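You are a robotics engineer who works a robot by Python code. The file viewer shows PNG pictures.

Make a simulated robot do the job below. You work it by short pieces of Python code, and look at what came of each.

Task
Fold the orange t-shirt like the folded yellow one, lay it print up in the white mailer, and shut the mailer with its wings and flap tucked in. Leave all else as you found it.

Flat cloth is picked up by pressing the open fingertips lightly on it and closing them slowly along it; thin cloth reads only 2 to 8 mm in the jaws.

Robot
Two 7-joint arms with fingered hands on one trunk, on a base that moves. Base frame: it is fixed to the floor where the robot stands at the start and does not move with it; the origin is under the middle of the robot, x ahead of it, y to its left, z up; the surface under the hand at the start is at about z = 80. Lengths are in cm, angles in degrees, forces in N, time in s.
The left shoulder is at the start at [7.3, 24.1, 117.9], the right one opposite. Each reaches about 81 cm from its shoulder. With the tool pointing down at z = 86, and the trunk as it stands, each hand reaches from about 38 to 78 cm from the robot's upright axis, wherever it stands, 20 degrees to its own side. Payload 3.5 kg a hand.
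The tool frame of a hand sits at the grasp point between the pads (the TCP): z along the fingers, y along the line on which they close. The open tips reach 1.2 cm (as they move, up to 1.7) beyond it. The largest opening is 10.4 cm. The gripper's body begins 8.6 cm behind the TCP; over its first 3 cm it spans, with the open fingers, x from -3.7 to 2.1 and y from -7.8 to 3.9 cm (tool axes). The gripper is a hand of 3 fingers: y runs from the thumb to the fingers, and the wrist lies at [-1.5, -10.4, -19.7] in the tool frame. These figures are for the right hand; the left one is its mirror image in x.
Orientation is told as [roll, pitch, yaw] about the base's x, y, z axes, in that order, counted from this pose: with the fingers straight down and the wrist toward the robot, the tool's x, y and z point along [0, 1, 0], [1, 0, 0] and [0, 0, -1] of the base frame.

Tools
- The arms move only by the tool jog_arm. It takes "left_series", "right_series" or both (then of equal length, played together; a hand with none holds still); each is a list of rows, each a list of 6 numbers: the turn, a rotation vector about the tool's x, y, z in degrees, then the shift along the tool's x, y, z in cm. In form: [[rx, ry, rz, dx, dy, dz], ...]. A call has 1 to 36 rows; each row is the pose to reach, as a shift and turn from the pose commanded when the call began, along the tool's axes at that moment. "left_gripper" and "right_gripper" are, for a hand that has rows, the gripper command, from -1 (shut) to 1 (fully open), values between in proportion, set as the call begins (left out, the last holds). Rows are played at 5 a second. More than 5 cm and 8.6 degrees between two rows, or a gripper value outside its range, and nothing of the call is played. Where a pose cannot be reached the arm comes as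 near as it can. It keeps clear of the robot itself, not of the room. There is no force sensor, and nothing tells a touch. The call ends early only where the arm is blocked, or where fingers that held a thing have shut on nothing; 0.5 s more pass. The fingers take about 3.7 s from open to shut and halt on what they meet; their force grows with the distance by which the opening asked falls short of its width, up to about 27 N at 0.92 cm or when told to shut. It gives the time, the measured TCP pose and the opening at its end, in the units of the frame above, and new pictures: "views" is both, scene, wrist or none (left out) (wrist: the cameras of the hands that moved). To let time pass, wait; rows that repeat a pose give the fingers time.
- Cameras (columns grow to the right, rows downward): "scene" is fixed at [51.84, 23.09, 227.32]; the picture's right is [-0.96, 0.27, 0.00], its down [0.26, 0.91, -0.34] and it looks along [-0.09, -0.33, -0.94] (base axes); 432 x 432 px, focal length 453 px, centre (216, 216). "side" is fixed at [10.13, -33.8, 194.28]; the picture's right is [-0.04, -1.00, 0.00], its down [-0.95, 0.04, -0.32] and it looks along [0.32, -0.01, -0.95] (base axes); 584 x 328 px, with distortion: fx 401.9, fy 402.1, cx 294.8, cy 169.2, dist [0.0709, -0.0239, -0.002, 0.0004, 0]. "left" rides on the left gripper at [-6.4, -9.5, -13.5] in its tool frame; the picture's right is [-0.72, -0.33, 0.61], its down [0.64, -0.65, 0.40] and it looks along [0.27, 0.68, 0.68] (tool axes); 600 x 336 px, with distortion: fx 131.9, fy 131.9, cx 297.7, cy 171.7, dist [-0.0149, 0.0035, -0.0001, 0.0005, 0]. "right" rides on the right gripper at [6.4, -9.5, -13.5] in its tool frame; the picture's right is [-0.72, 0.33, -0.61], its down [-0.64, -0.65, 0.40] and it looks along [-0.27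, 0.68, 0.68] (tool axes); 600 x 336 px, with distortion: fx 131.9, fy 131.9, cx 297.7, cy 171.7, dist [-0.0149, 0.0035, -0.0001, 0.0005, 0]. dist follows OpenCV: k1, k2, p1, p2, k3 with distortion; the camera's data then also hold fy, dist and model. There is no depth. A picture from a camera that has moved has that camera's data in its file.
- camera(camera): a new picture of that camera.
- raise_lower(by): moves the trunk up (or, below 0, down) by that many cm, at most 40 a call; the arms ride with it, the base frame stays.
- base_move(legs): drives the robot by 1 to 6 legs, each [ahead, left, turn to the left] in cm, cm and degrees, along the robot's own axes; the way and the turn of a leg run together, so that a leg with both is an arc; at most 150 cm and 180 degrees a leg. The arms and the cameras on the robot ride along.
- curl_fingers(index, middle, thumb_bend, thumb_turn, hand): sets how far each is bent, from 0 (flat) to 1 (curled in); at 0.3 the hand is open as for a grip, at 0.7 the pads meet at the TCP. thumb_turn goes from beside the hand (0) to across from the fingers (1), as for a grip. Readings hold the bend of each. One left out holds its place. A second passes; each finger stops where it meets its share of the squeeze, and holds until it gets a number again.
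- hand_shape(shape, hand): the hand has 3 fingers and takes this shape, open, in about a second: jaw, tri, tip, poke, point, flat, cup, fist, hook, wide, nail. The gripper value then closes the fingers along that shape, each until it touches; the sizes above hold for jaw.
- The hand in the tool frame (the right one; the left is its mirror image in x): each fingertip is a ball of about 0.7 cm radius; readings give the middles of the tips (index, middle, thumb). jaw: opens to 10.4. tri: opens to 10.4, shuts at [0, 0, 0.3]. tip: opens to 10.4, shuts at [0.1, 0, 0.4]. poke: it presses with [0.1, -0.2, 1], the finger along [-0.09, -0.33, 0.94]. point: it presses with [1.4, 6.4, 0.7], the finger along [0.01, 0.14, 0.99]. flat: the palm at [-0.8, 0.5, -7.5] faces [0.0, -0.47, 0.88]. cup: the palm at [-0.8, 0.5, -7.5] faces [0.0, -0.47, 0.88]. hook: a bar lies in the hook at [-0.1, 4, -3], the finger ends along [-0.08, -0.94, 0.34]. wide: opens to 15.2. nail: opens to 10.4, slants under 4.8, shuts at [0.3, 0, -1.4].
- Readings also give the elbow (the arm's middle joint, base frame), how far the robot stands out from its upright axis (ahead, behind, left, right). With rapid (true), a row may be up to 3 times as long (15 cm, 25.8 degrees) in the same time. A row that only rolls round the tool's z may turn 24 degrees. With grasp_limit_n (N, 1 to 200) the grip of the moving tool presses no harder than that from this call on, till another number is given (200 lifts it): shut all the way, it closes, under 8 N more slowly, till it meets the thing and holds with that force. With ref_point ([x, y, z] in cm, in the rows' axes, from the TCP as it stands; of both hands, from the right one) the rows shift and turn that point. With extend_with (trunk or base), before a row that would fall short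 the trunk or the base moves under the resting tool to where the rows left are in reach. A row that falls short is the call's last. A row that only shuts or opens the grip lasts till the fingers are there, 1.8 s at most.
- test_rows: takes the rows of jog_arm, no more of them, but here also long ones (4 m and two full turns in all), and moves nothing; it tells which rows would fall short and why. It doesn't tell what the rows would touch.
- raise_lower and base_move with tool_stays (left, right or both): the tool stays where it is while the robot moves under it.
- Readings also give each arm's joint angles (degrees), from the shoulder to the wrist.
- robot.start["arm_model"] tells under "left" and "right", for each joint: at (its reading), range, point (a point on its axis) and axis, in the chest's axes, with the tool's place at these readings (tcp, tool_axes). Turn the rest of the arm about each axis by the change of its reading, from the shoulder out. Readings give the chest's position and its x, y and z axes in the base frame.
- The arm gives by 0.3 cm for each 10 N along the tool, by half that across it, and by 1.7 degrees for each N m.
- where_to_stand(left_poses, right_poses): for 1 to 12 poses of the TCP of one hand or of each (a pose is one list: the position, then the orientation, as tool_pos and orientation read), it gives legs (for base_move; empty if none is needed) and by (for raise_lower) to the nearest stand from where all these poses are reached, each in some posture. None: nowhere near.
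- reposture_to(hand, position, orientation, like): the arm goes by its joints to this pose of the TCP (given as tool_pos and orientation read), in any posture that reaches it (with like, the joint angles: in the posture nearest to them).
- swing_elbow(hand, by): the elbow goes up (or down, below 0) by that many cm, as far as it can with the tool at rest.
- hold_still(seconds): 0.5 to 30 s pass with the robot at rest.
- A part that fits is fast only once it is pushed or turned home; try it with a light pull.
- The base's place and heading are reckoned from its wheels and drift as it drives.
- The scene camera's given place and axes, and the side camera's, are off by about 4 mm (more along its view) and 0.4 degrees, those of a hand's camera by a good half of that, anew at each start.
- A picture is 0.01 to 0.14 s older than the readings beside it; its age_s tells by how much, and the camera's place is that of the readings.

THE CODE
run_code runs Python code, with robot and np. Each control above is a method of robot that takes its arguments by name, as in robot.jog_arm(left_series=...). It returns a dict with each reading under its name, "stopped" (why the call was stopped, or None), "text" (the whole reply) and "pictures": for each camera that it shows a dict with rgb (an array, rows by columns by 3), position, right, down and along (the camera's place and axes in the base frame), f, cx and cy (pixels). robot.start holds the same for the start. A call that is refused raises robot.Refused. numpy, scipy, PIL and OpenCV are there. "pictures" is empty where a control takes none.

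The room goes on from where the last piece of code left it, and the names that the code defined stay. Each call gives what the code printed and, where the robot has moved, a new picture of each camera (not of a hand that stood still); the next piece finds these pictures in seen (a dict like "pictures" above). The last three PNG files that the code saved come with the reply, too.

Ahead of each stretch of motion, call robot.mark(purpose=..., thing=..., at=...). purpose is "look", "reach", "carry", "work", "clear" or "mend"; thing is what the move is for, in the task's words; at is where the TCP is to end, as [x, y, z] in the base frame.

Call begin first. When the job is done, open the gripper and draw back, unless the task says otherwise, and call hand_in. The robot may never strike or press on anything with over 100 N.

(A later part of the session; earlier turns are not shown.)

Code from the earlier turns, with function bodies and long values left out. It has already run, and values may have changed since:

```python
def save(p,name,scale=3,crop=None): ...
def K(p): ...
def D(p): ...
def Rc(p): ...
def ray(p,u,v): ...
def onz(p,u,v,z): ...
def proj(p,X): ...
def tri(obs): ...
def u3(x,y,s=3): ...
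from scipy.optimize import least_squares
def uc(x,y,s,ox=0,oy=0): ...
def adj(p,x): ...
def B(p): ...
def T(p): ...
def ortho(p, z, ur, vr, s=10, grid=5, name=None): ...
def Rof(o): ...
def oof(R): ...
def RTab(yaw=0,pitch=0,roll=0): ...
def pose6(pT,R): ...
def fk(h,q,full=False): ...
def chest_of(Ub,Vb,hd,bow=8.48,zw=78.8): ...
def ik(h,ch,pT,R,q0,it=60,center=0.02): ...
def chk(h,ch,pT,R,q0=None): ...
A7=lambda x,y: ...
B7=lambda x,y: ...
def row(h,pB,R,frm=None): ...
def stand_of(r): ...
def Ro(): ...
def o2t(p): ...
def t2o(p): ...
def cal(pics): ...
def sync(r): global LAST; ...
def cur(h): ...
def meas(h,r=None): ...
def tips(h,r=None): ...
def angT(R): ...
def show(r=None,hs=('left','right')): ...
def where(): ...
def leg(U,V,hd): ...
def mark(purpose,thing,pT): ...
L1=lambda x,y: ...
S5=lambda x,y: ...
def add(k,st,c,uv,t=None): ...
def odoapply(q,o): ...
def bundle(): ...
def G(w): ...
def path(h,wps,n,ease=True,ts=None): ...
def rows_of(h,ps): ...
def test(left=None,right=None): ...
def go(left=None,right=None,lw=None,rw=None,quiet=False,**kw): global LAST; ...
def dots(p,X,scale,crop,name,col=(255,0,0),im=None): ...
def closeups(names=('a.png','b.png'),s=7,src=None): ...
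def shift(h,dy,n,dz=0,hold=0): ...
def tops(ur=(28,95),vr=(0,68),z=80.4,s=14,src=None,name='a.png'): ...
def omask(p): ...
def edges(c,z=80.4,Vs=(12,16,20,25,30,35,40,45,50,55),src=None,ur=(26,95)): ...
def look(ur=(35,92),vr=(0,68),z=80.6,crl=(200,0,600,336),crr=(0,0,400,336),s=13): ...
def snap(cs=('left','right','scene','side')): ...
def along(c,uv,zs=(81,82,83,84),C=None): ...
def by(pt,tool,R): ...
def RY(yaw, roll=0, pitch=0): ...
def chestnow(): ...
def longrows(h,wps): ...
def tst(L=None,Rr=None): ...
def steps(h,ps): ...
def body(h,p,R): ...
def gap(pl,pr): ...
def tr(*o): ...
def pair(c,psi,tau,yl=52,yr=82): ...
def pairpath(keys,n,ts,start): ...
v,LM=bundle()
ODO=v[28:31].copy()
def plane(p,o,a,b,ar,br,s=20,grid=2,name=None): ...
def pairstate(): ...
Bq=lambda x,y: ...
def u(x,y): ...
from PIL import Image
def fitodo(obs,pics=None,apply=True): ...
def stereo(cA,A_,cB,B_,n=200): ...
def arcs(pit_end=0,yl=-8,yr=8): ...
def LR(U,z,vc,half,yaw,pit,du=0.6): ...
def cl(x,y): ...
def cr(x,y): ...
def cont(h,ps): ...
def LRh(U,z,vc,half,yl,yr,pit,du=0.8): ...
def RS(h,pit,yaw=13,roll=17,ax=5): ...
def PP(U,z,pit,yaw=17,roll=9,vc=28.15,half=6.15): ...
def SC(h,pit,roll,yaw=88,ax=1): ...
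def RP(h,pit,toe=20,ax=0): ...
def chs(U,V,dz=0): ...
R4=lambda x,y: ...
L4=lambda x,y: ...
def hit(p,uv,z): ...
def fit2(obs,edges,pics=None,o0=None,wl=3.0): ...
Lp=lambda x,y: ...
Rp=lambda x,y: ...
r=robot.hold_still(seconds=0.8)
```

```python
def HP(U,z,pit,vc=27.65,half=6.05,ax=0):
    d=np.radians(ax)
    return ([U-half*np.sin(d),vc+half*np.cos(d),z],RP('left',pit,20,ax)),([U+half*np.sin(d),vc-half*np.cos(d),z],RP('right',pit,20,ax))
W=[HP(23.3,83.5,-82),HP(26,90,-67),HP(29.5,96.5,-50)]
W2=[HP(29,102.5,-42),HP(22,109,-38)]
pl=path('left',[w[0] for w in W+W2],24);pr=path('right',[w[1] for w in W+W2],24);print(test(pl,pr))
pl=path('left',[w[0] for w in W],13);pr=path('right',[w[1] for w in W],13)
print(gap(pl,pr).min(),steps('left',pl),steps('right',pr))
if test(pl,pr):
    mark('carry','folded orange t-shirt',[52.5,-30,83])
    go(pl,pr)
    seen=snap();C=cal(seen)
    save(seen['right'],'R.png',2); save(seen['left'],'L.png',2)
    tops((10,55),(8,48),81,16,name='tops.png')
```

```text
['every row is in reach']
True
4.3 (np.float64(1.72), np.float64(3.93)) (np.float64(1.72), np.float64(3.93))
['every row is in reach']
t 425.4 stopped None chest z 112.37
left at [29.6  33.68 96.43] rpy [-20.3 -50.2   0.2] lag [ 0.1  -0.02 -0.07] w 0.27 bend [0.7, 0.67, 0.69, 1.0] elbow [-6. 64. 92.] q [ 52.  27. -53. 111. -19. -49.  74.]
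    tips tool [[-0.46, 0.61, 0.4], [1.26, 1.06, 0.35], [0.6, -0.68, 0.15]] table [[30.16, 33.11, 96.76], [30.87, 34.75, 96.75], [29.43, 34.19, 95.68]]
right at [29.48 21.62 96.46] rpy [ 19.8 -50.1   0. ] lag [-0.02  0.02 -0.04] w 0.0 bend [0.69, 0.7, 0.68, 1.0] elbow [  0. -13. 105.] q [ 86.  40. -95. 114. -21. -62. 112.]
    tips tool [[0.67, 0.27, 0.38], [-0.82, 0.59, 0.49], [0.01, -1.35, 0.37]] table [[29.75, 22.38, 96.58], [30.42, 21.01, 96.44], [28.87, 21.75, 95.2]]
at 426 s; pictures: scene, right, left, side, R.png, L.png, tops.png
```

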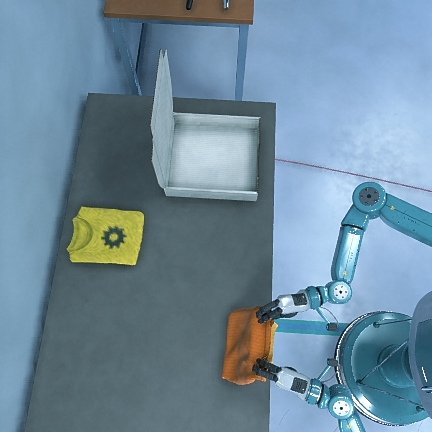

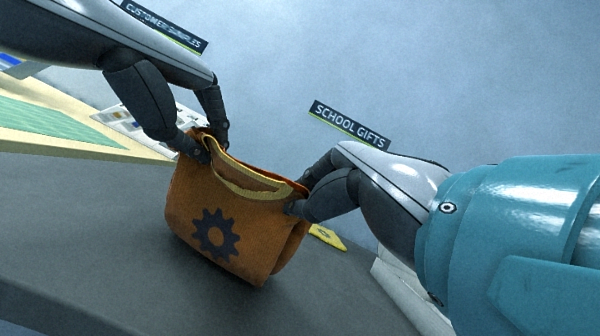

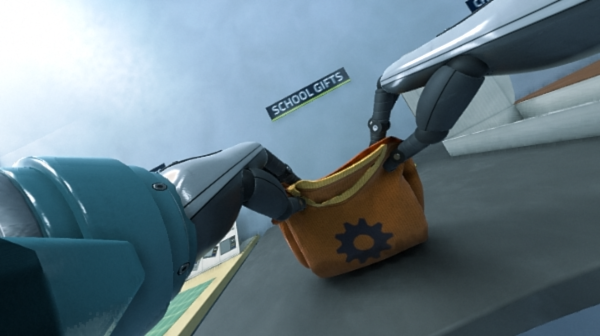

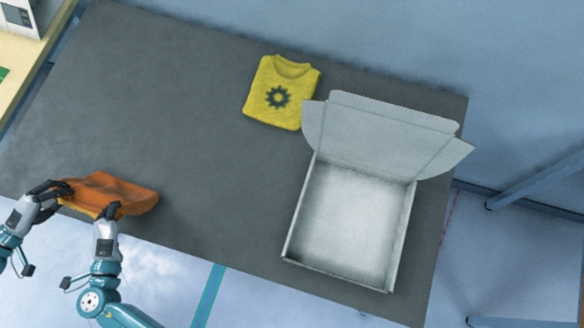

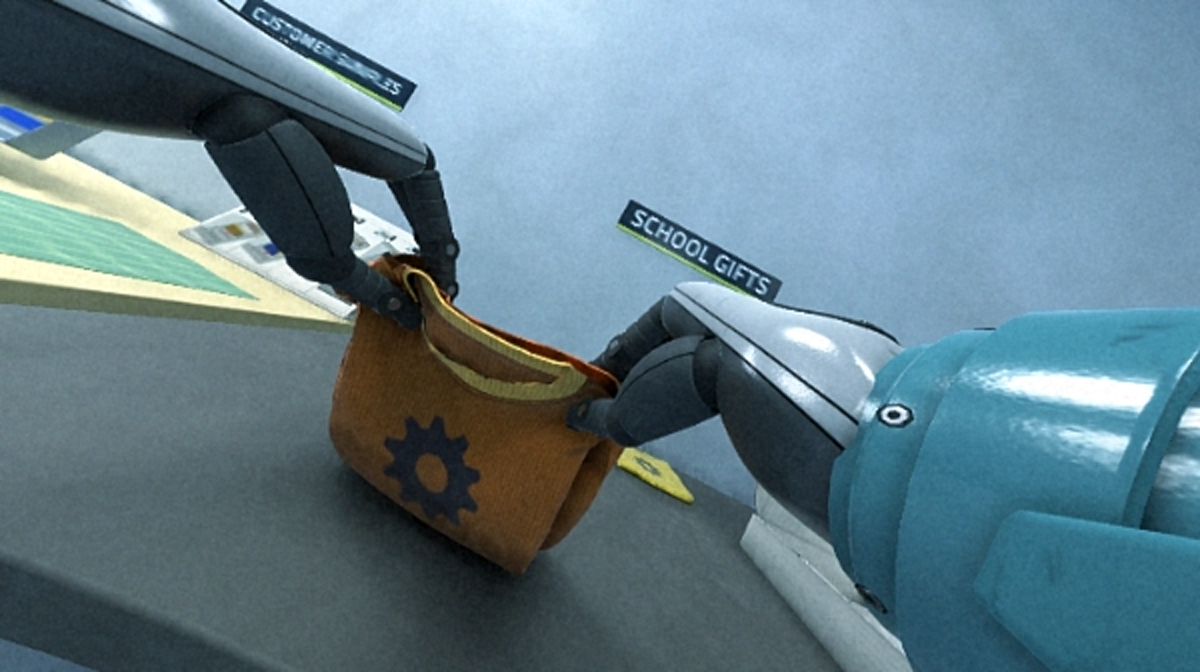

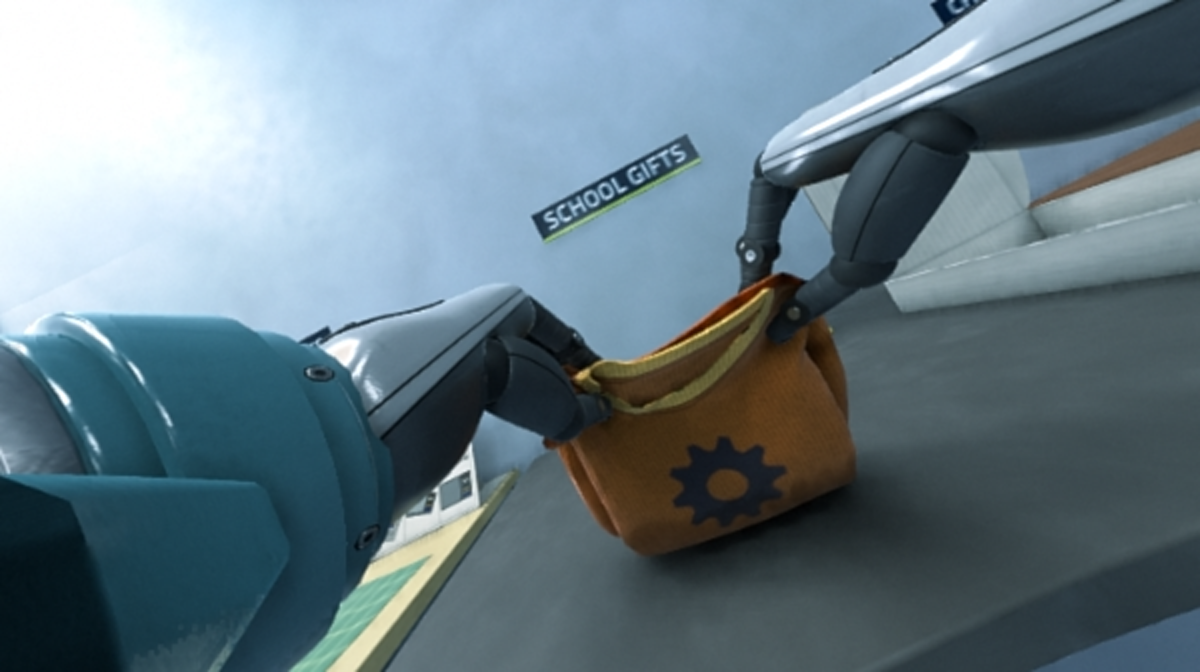

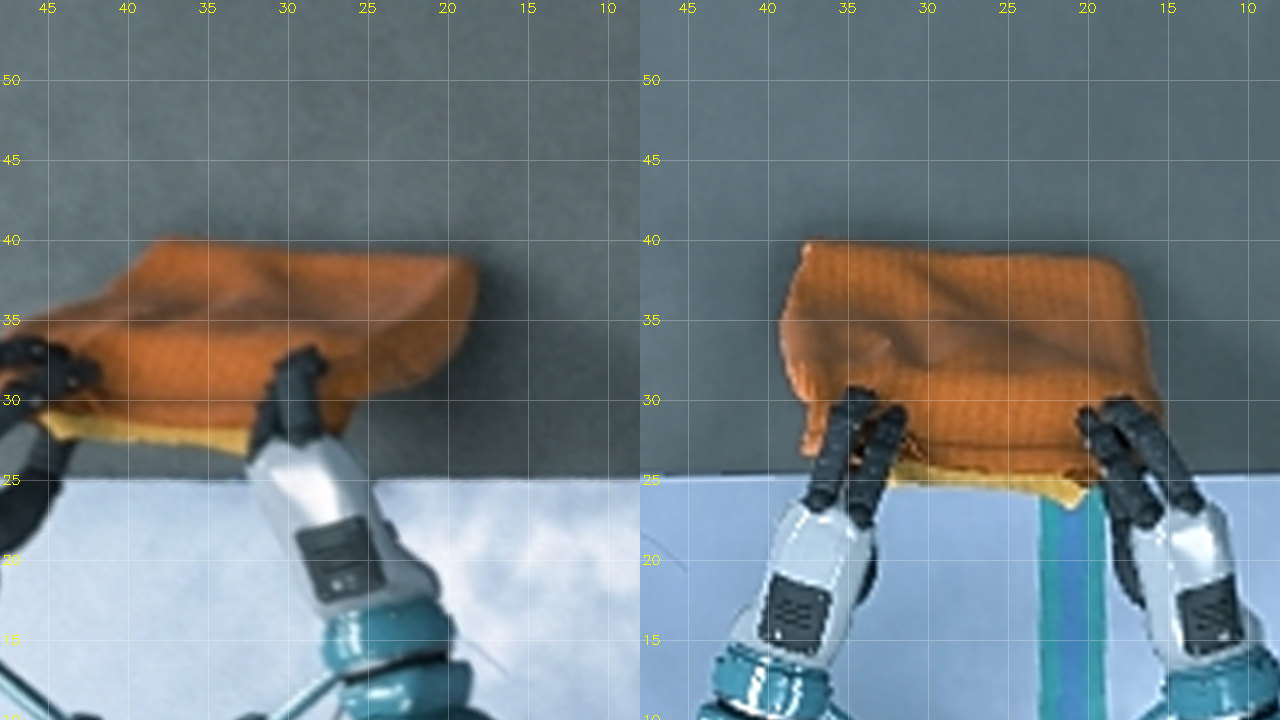

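```python
W=[HP(30,102.5,-43),HP(25,107.5,-40),HP(19,109,-40)]
pl=path('left',[w[0] for w in W],13);pr=path('right',[w[1] for w in W],13)
print(gap(pl,pr).min(),steps('left',pl),steps('right',pr))
if test(pl,pr):
    go(pl,pr)
    lg=leg(-15.3,-35.8,1.2);print(lg)
    r=robot.base_move(legs=[lg]);sync(r);show();print(where())
    seen=snap();C=cal(seen)
    save(seen['right'],'R.png',3); save(seen['left'],'L.png',3)
    tops((15,70),(-60,-12),86.5,14,name='tops.png')
```

```text
4.3 (np.float64(2.11), np.float64(1.77)) (np.float64(2.11), np.float64(1.77))
['every row is in reach']
t 428.8 stopped None chest z 112.43
left at [ 19.13  33.75 108.93] rpy [-20.  -40.1   0.1] lag [ 0.13  0.05 -0.07] w 0.27 bend [0.7, 0.67, 0.69, 1.0] elbow [-0. 64. 99.] q [ 71.  27. -49. 137.  11. -90.  68.]
    tips tool [[-0.46, 0.61, 0.4], [1.26, 1.06, 0.35], [0.6, -0.68, 0.15]] table [[19.74, 33.18, 109.16], [20.43, 34.82, 109.03], [18.84, 34.26, 108.23]]
right at [ 19.    21.62 108.97] rpy [ 20.1 -40.1  -0.1] lag [-0.    0.02 -0.03] w 0.0 bend [0.69, 0.7, 0.68, 1.0] elbow [ -0. -15. 115.] q [109.  45. -88. 140.  20. -80. 103.]
    tips tool [[0.67, 0.27, 0.38], [-1.3, 0.46, 0.35], [-0.08, -1.39, 0.41]] table [[19.29, 22.38, 109.05], [19.85, 20.51, 108.67], [18.2, 21.68, 107.76]]
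[17.26478082653491, -64.12353120468366, -0.007324183301619103]
t 432.8 stopped None chest z 112.44
left at [ 38.11 -29.75 108.95] rpy [-20.  -40.1   0.4] lag [0. 0. 0.] w 0.27 bend [0.71, 0.67, 0.69, 1.0] elbow [ 19.   1. 100.] q [ 71.  27. -49. 137.  11. -90.  68.]
    tips tool [[-0.57, 0.52, 0.35], [1.26, 1.06, 0.35], [0.6, -0.68, 0.15]] table [[38.59, -30.4, 109.18], [39.4, -28.68, 109.05], [37.8, -29.24, 108.25]]
right at [ 38.03 -41.84 108.98] rpy [ 20.1 -40.1   0.3] lag [0. 0. 0.] w 0.0 bend [0.7, 0.7, 0.68, 1.0] elbow [ 19. -78. 115.] q [109.  44. -88. 140.  20. -80. 103.]
    tips tool [[0.67, 0.27, 0.38], [-1.3, 0.46, 0.35], [-0.25, -1.38, 0.41]] table [[38.31, -41.08, 109.06], [38.89, -42.94, 108.68], [37.28, -41.94, 107.73]]
(array([-14.47, -35.86]), np.float64(1.807324183301617))
at 434 s; pictures: scene, right, left, side, R.png, L.png, tops.png
```

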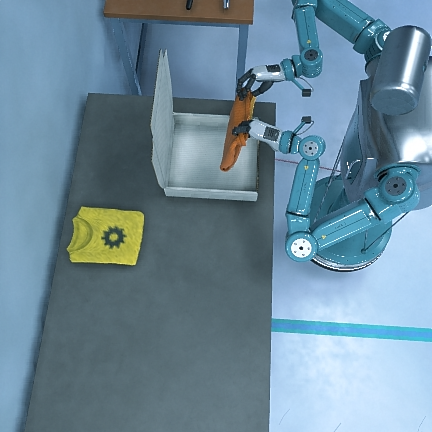

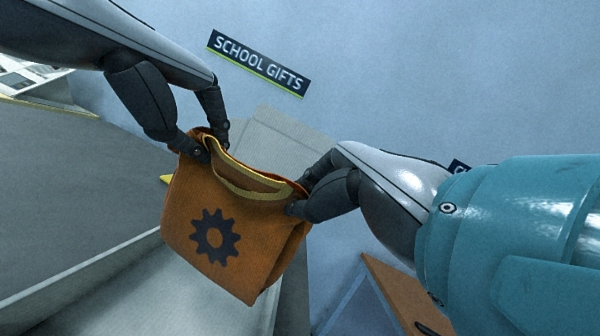

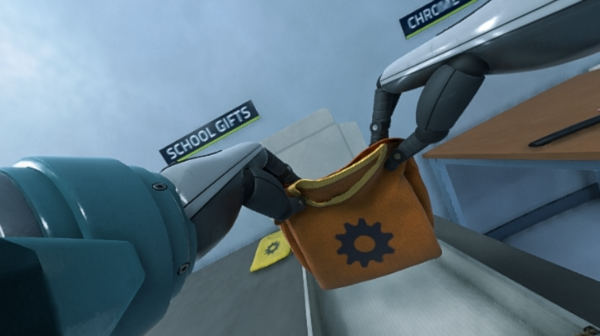

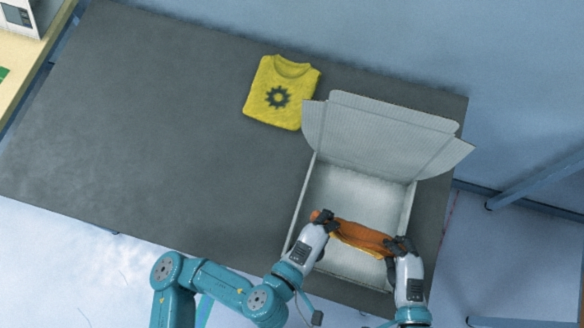

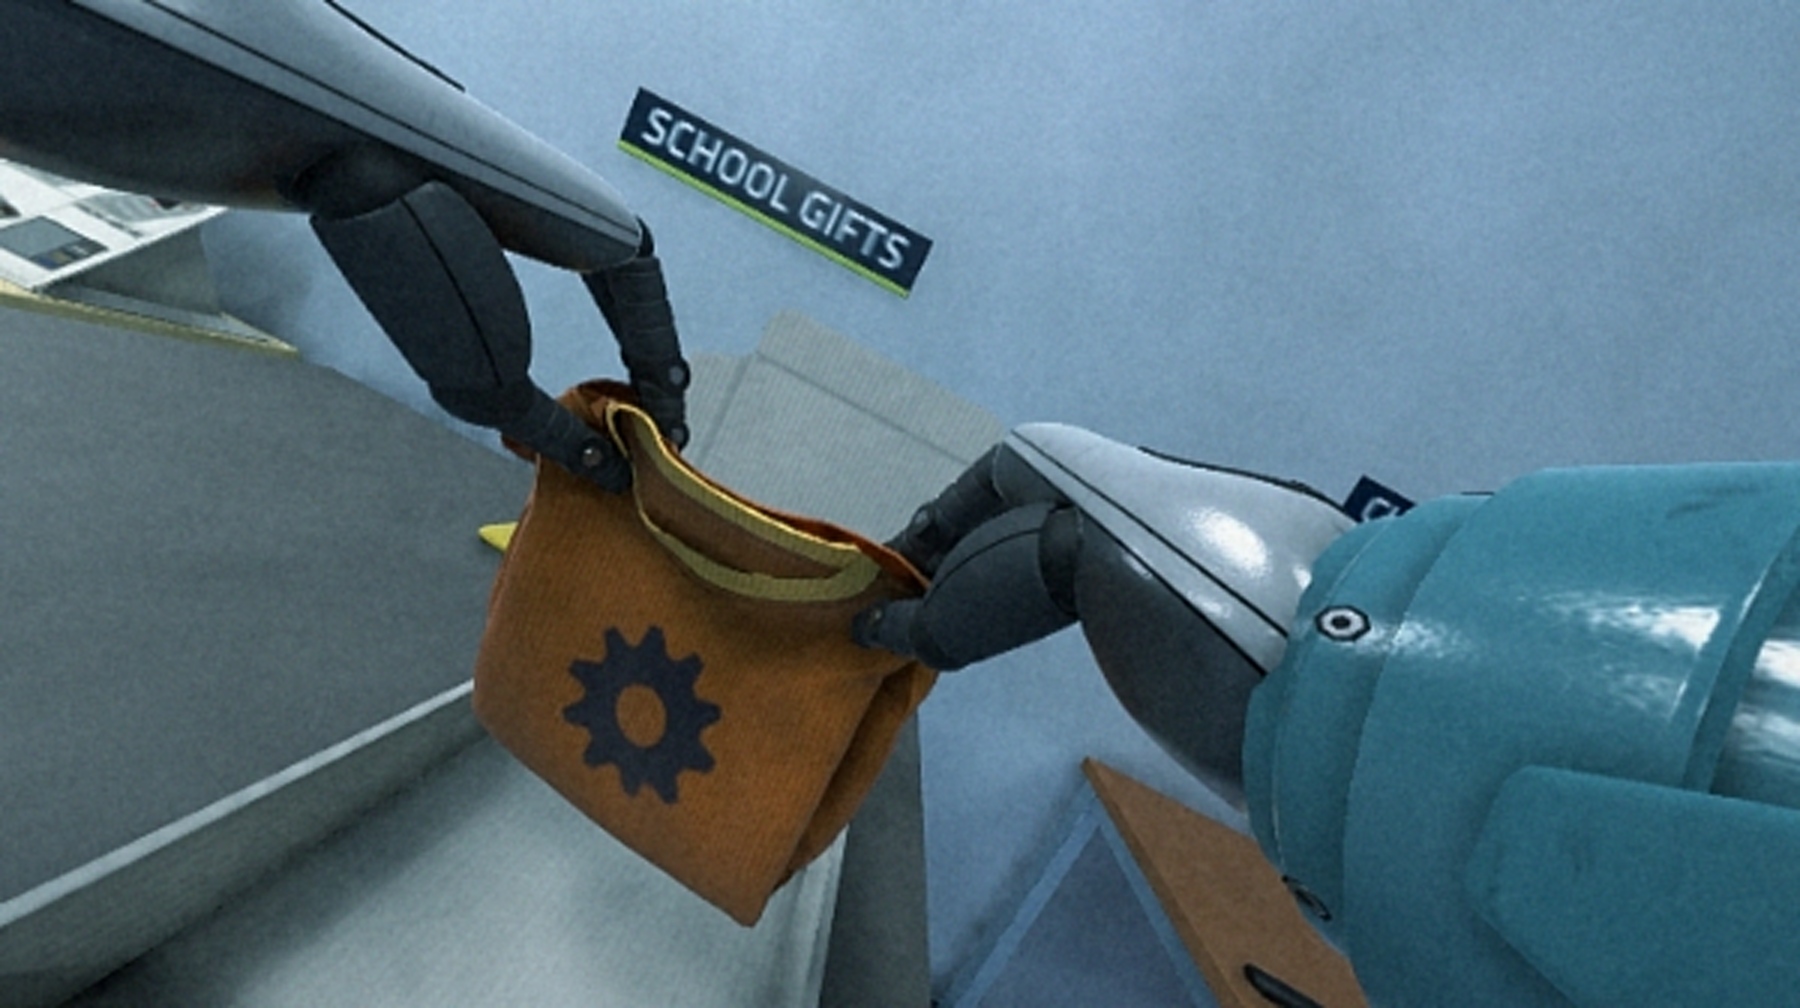

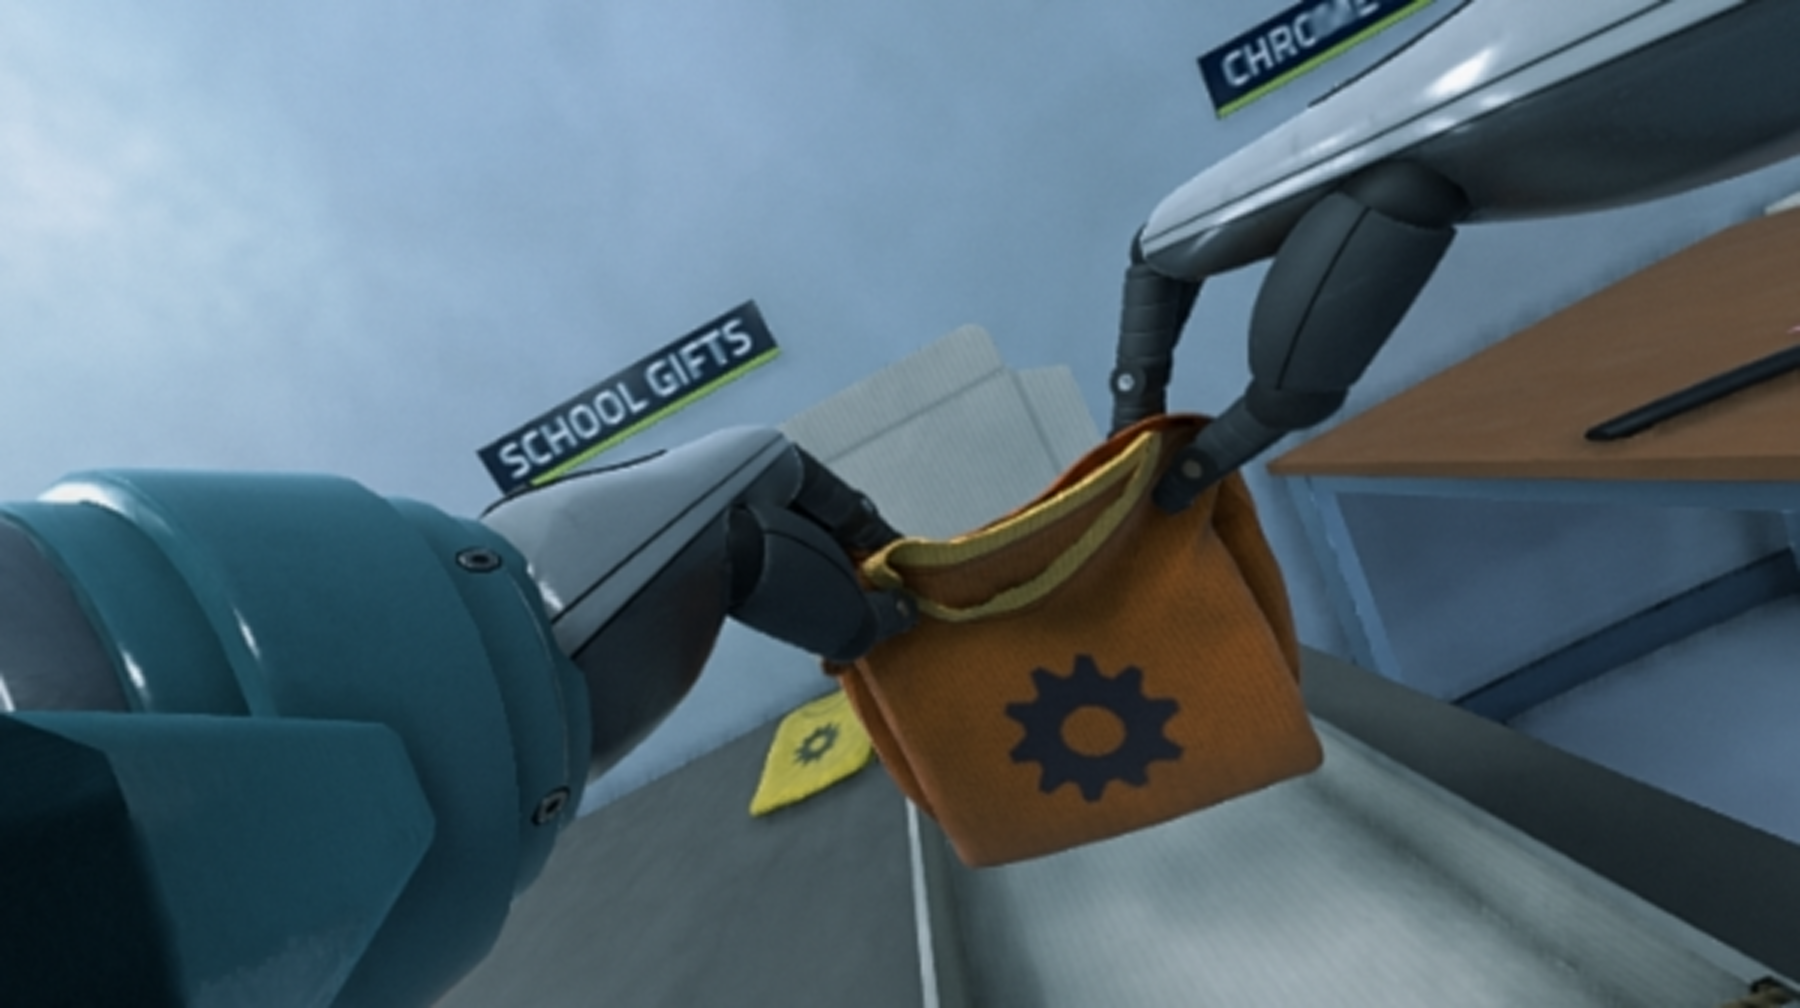

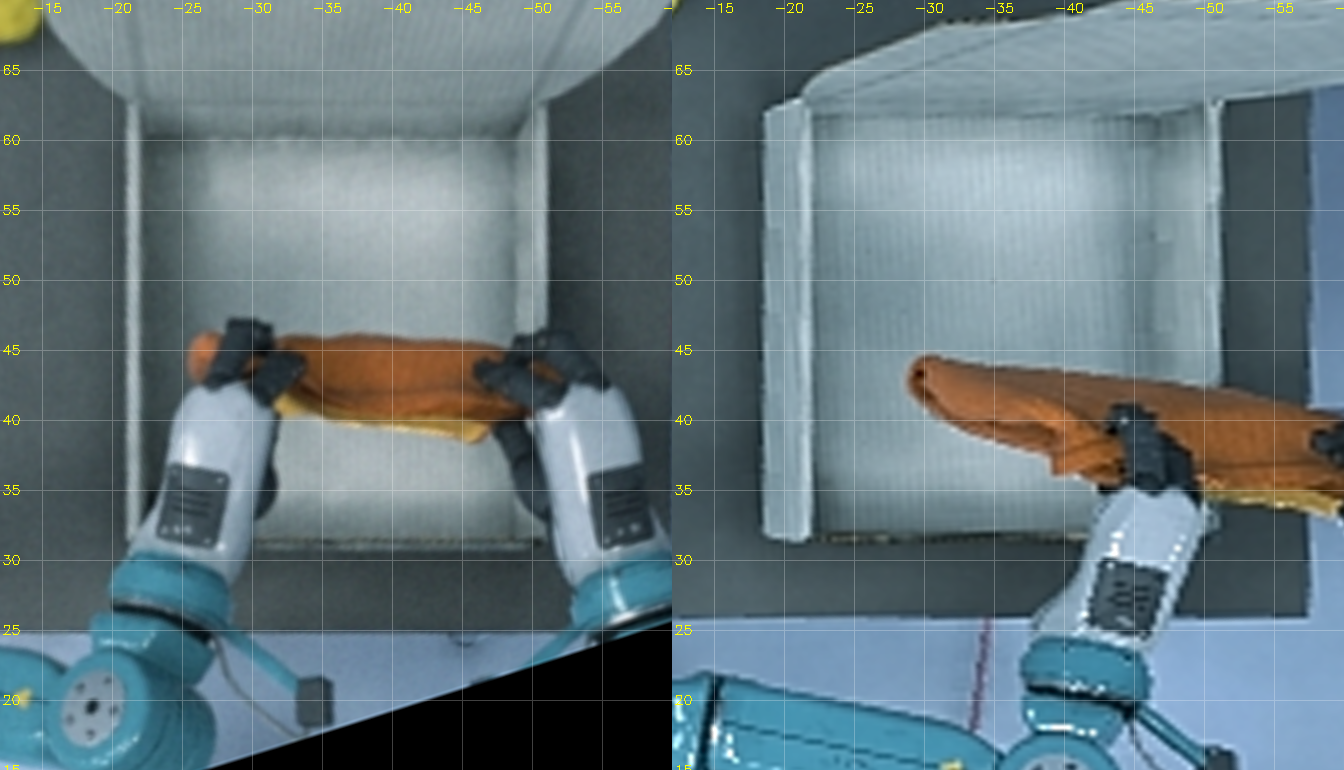

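```python
X=np.array([LM[k] for k in('gear','wingL','wingR','lidL','lidR','bfl','bfr','bbl','bbr','tfr')]+[[u,-21.35,86.5] for u in(35,40,45,50,55)]+[[u,-51.15,86.45] for u in(35,40,45,50,55)])
dots(C['right'],X,4,(0,80,360,336),'R.png');dots(C['left'],X,4,(240,80,600,336),'L.png')
Y=np.array([T(np.array(C[h]['position'])) for h in('left','right')]);print(Y)
a=dots(C['side'],Y,6,(270,190,450,328),'a.png');dots(C['scene'],Y,6,(220,40,340,190),'b.png')
Image.fromarray(np.hstack([np.array(Image.open('a.png'))[:828],np.array(Image.open('b.png'))[:828]])).save('tops.png')
```

```text
[[ 21.14 -31.37 114.3 ]
 [ 21.33 -40.64 114.3 ]]
at 434 s; pictures: a.png, b.png, tops.png
```

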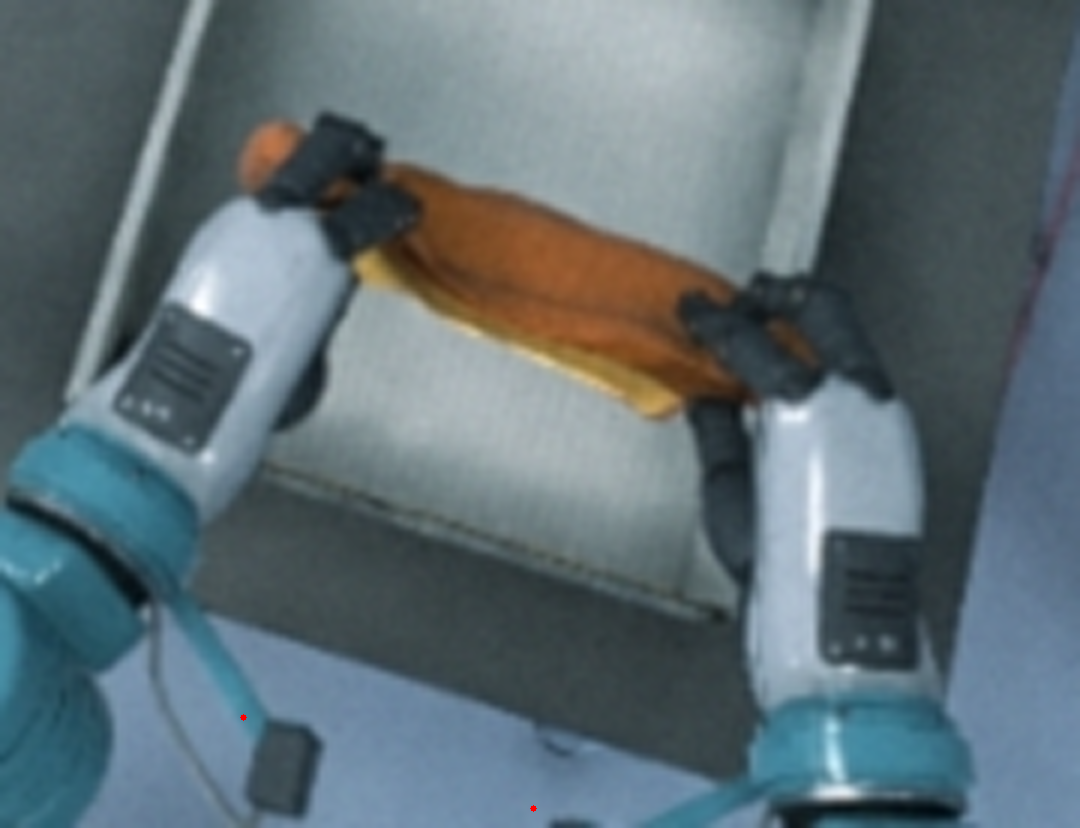

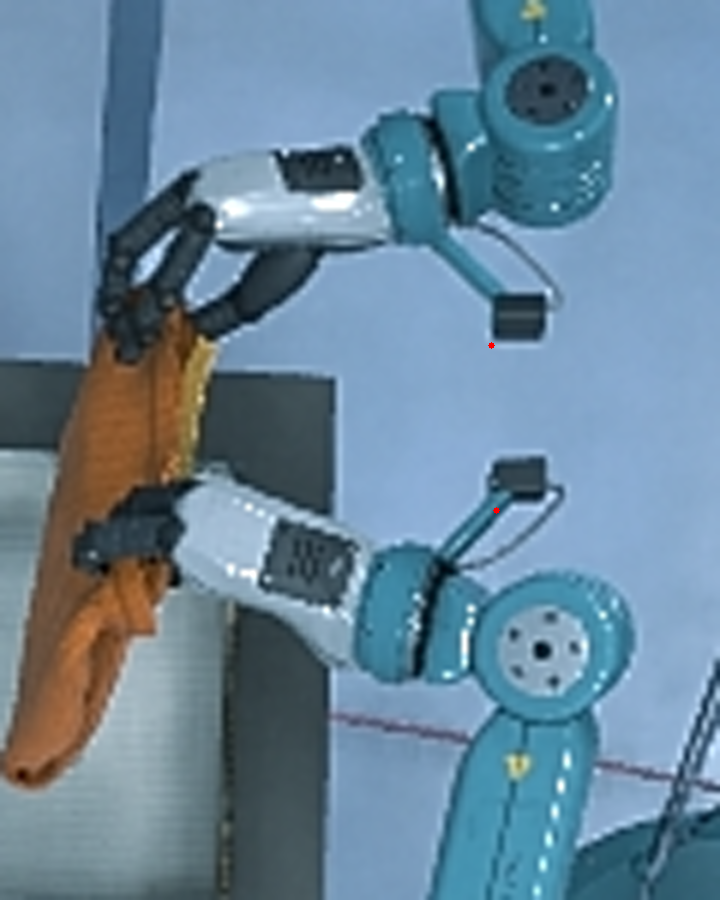

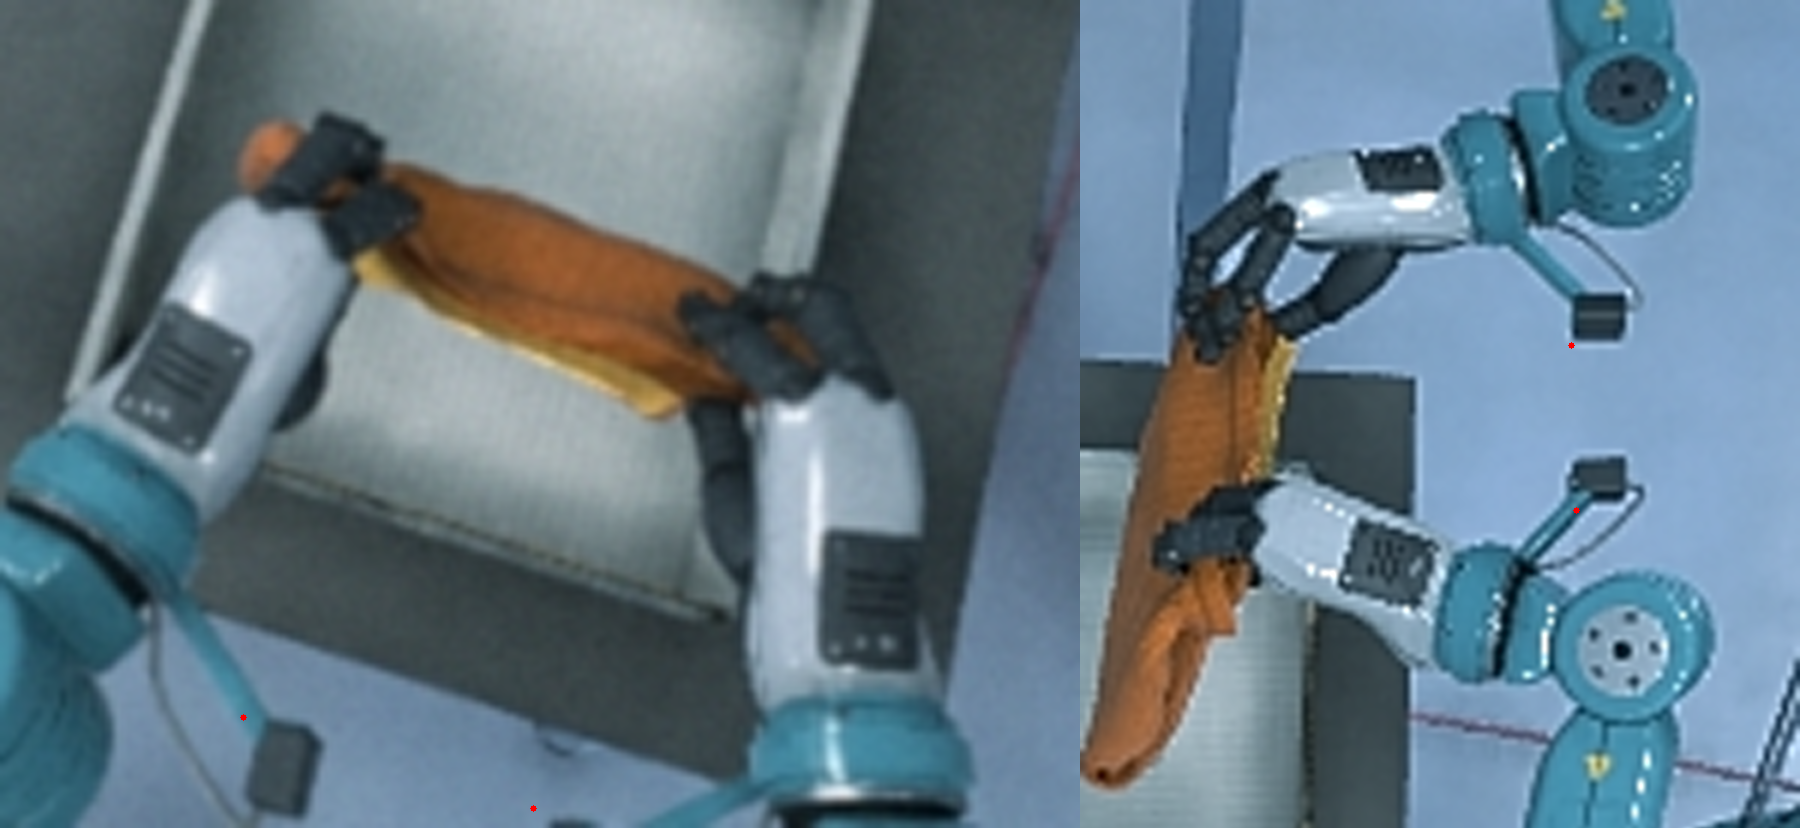

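View R.png

```text
The path R.png is not an absolute path, it should start with `/`. Maybe you meant /R.png?
```

```python
dots(C['right'],X,4,(0,80,360,336),'R.png');dots(C['left'],X,4,(240,80,600,336),'L.png')
```

```text
at 434 s; pictures: R.png, L.png
```

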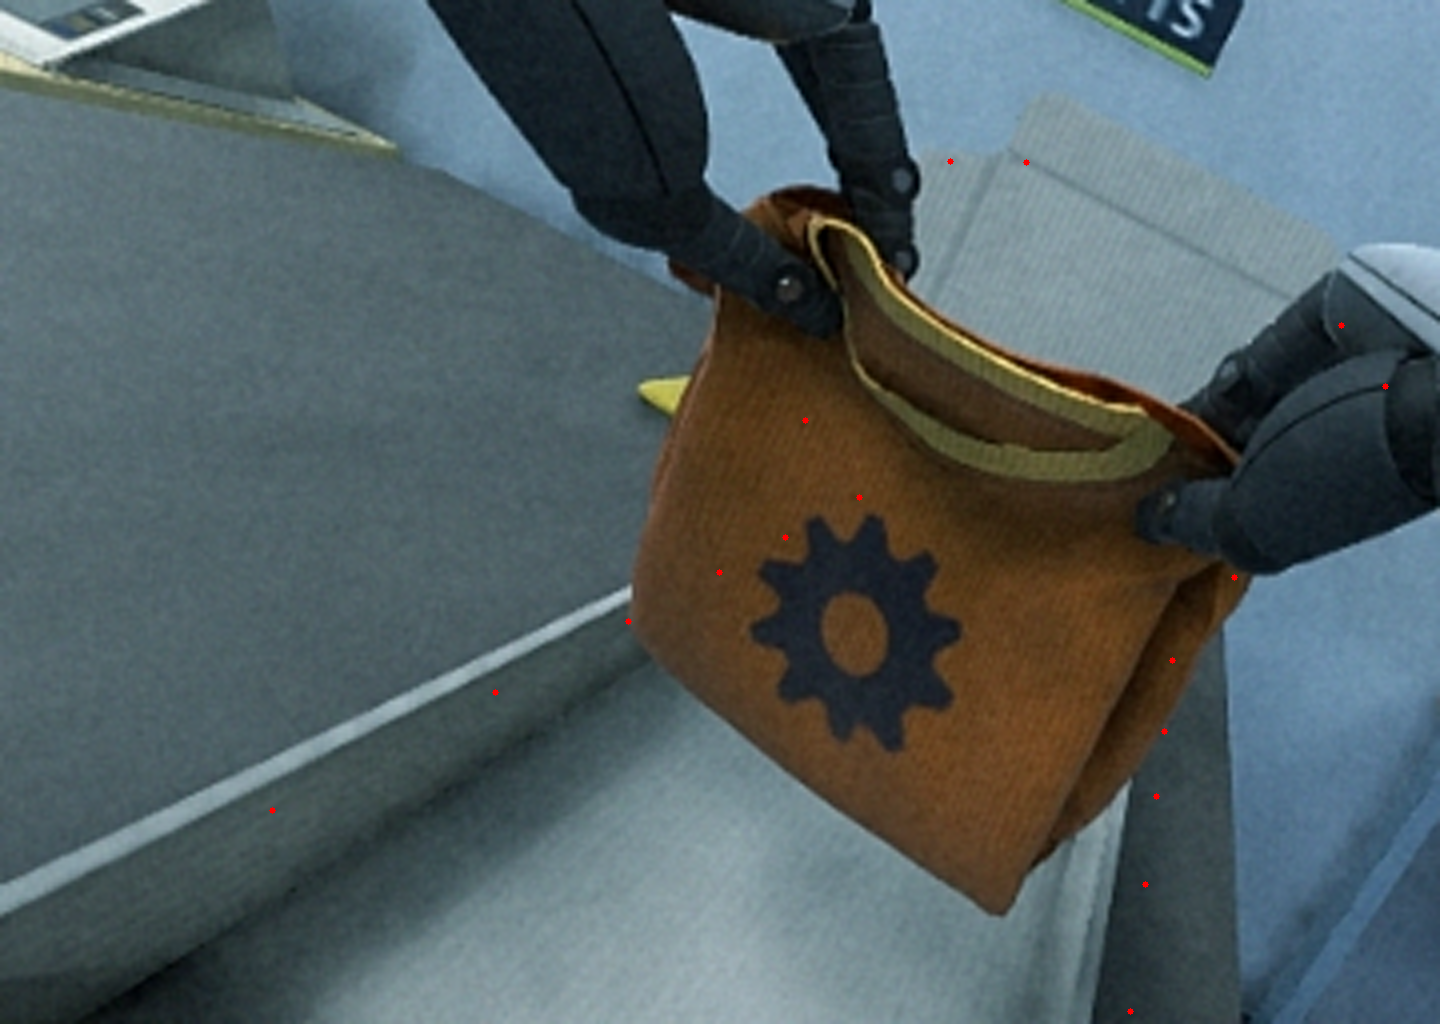

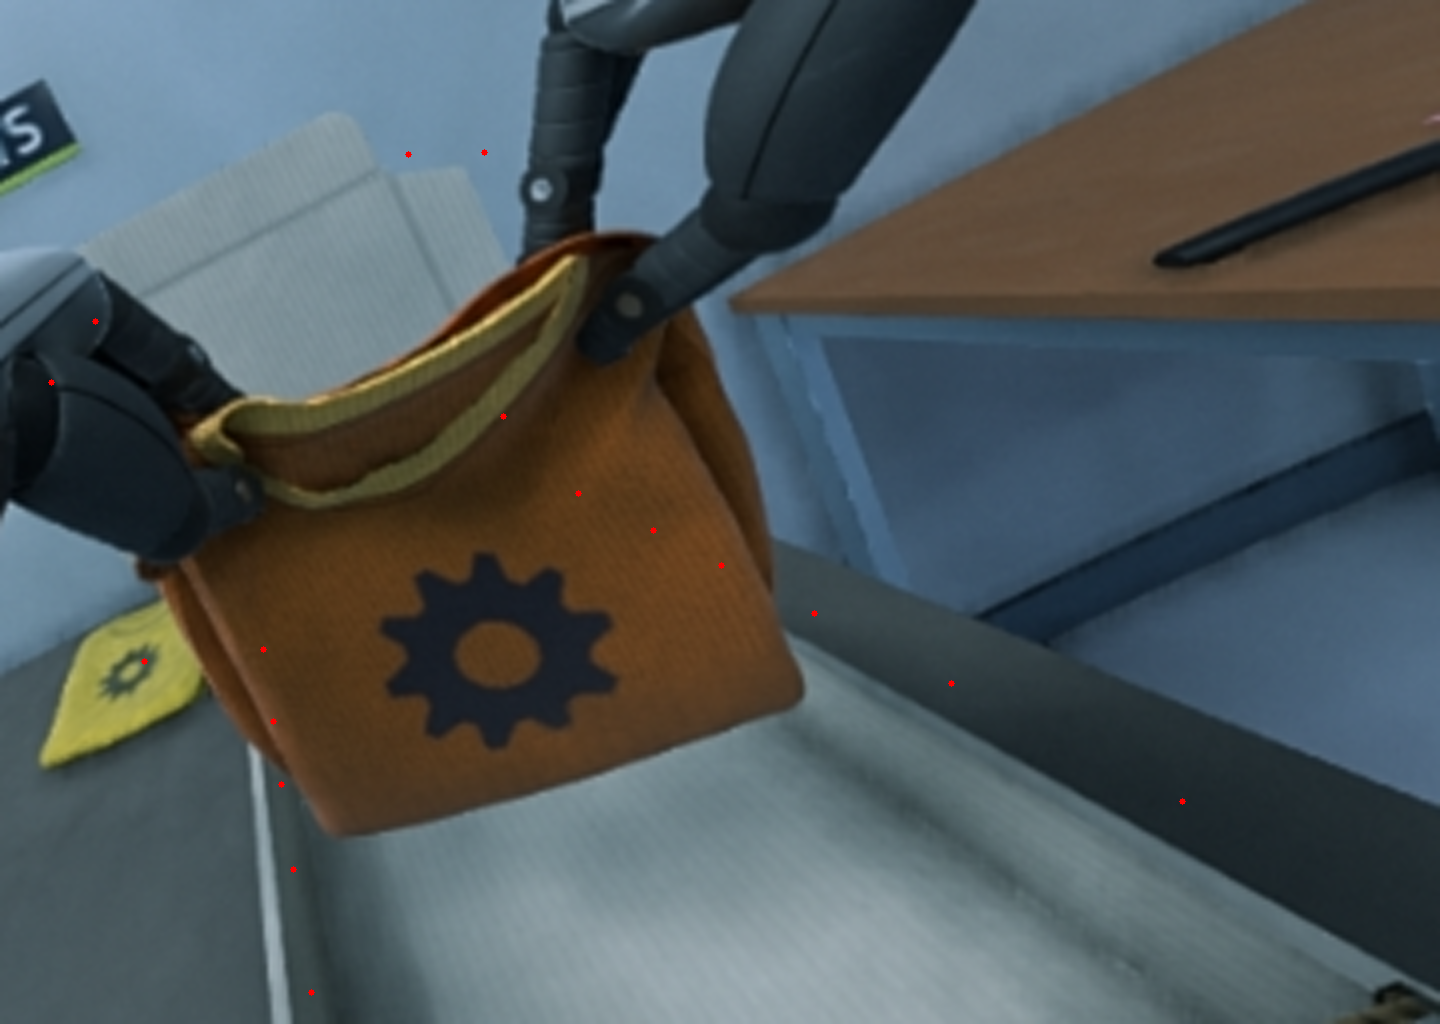

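```python
def fit3(obs,lines,pics=None,prior=0.2):
    pics=pics or seen;o0=ODO.copy()
    def rs(o):
        ODO[:]=o;Cc=cal(pics);e=[]
        for (A,Bq),c,uv in lines:
            L=proj(Cc[c],B(np.linspace(np.array(A,float),np.array(Bq,float),120)))
            i=np.argmin(np.linalg.norm(L-np.array(uv),axis=1));i=min(max(i,1),len(L)-2);t=L[i+1]-L[i-1];t/=np.linalg.norm(t);dd=np.array(uv)-L[i];e.append(t[0]*dd[1]-t[1]*dd[0])
        return np.concatenate([proj(Cc[c],B(np.array([LM[k] if isinstance(k,str) else k],float)))[0]-np.array(uv) for k,c,uv in obs]+[np.array(e),(o-o0)*prior])
    so=least_squares(rs,o0,loss='soft_l1');print(o0,so.x,np.round(rs(so.x),1));ODO[:]=so.x
R4=lambda x,y:uc(x,y,4,0,80);L4=lambda x,y:uc(x,y,4,240,80)
WL=(LM['bfl'],LM['bbl']);WR=(LM['bfr'],LM['bbr'])
fit3([('lidL','right',R4(1008,150)),('lidR','left',L4(381,168)),('wingR','left',L4(465,168)),('gear','left',L4(129,671))],
     [(WL,'right',R4(10,882)),(WL,'right',R4(320,735)),(WL,'right',R4(625,586)),(WL,'left',L4(250,750)),(WL,'left',L4(272,1015)),(WR,'right',R4(1130,790)),(WR,'right',R4(1092,1015)),(WR,'left',L4(795,636)),(WR,'left',L4(1380,965))])
C=cal(seen);print(where());show()
print(tr(('left',L4(336,836)),('right',R4(655,660))),tr(('left',L4(803,703)),('right',R4(1002,914))))
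print('gear',tr(('left',L4(498,654)),('right',R4(855,634))))
print('collar R',tr(('left',L4(580,257)),('right',R4(1142,408))))
```

```text
[ 0.05  0.37 -0.39] [-0.57 -1.12 -0.67] [-0.8  0.2  0.8 -0.4 -1.5 -0.7  0.  -0.7 -0.5 -0.4 -0.9 -0.1 -0.3  0.7  0.9  0.4  0.2 -0.1 -0.3 -0.1]
(array([-14.74, -37.39]), np.float64(1.527410684958177))
t 432.8 stopped None chest z 112.44
left at [ 37.86 -31.54 108.95] rpy [-20.  -40.1   0.1] lag [0. 0. 0.] w 0.27 bend [0.71, 0.67, 0.69, 1.0] elbow [ 19.  -1. 100.] q [ 71.  27. -49. 137.  11. -90.  68.]
    tips tool [[-0.57, 0.52, 0.35], [1.26, 1.06, 0.35], [0.6, -0.68, 0.15]] table [[38.35, -32.2, 109.18], [39.16, -30.47, 109.05], [37.56, -31.03, 108.25]]
right at [ 37.73 -43.63 108.98] rpy [ 20.1 -40.1   0. ] lag [0. 0. 0.] w 0.0 bend [0.7, 0.7, 0.68, 1.0] elbow [ 18. -80. 115.] q [109.  44. -88. 140.  20. -80. 103.]
    tips tool [[0.67, 0.27, 0.38], [-1.3, 0.46, 0.35], [-0.25, -1.38, 0.41]] table [[38.02, -42.87, 109.06], [38.58, -44.73, 108.68], [36.98, -43.73, 107.73]]
(array([ 43.46, -26.38,  87.74]), [0.62, 0.62]) (array([ 37.68, -45.73,  91.1 ]), [0.19, 0.19])
gear (array([ 37.94, -36.42,  98.44]), [0.16, 0.16])
collar R (array([ 34.09, -41.93, 111.16]), [0.07, 0.07])
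at 434 s; pictures: none, as the robot has not moved
```

```python
import inspect
show()
seen=snap(); C=cal(seen)
save(seen['side'],'side.png',2,None) if True else None
save(seen['scene'],'scene.png',2,None)
```

```text
t 432.8 stopped None chest z 112.44
left at [ 37.86 -31.54 108.95] rpy [-20.  -40.1   0.1] lag [0. 0. 0.] w 0.27 bend [0.71, 0.67, 0.69, 1.0] elbow [ 19.  -1. 100.] q [ 71.  27. -49. 137.  11. -90.  68.]
    tips tool [[-0.57, 0.52, 0.35], [1.26, 1.06, 0.35], [0.6, -0.68, 0.15]] table [[38.35, -32.2, 109.18], [39.16, -30.47, 109.05], [37.56, -31.03, 108.25]]
right at [ 37.73 -43.63 108.98] rpy [ 20.1 -40.1   0. ] lag [0. 0. 0.] w 0.0 bend [0.7, 0.7, 0.68, 1.0] elbow [ 18. -80. 115.] q [109.  44. -88. 140.  20. -80. 103.]
    tips tool [[0.67, 0.27, 0.38], [-1.3, 0.46, 0.35], [-0.25, -1.38, 0.41]] table [[38.02, -42.87, 109.06], [38.58, -44.73, 108.68], [36.98, -43.73, 107.73]]
at 434 s; pictures: side.png, scene.png
```

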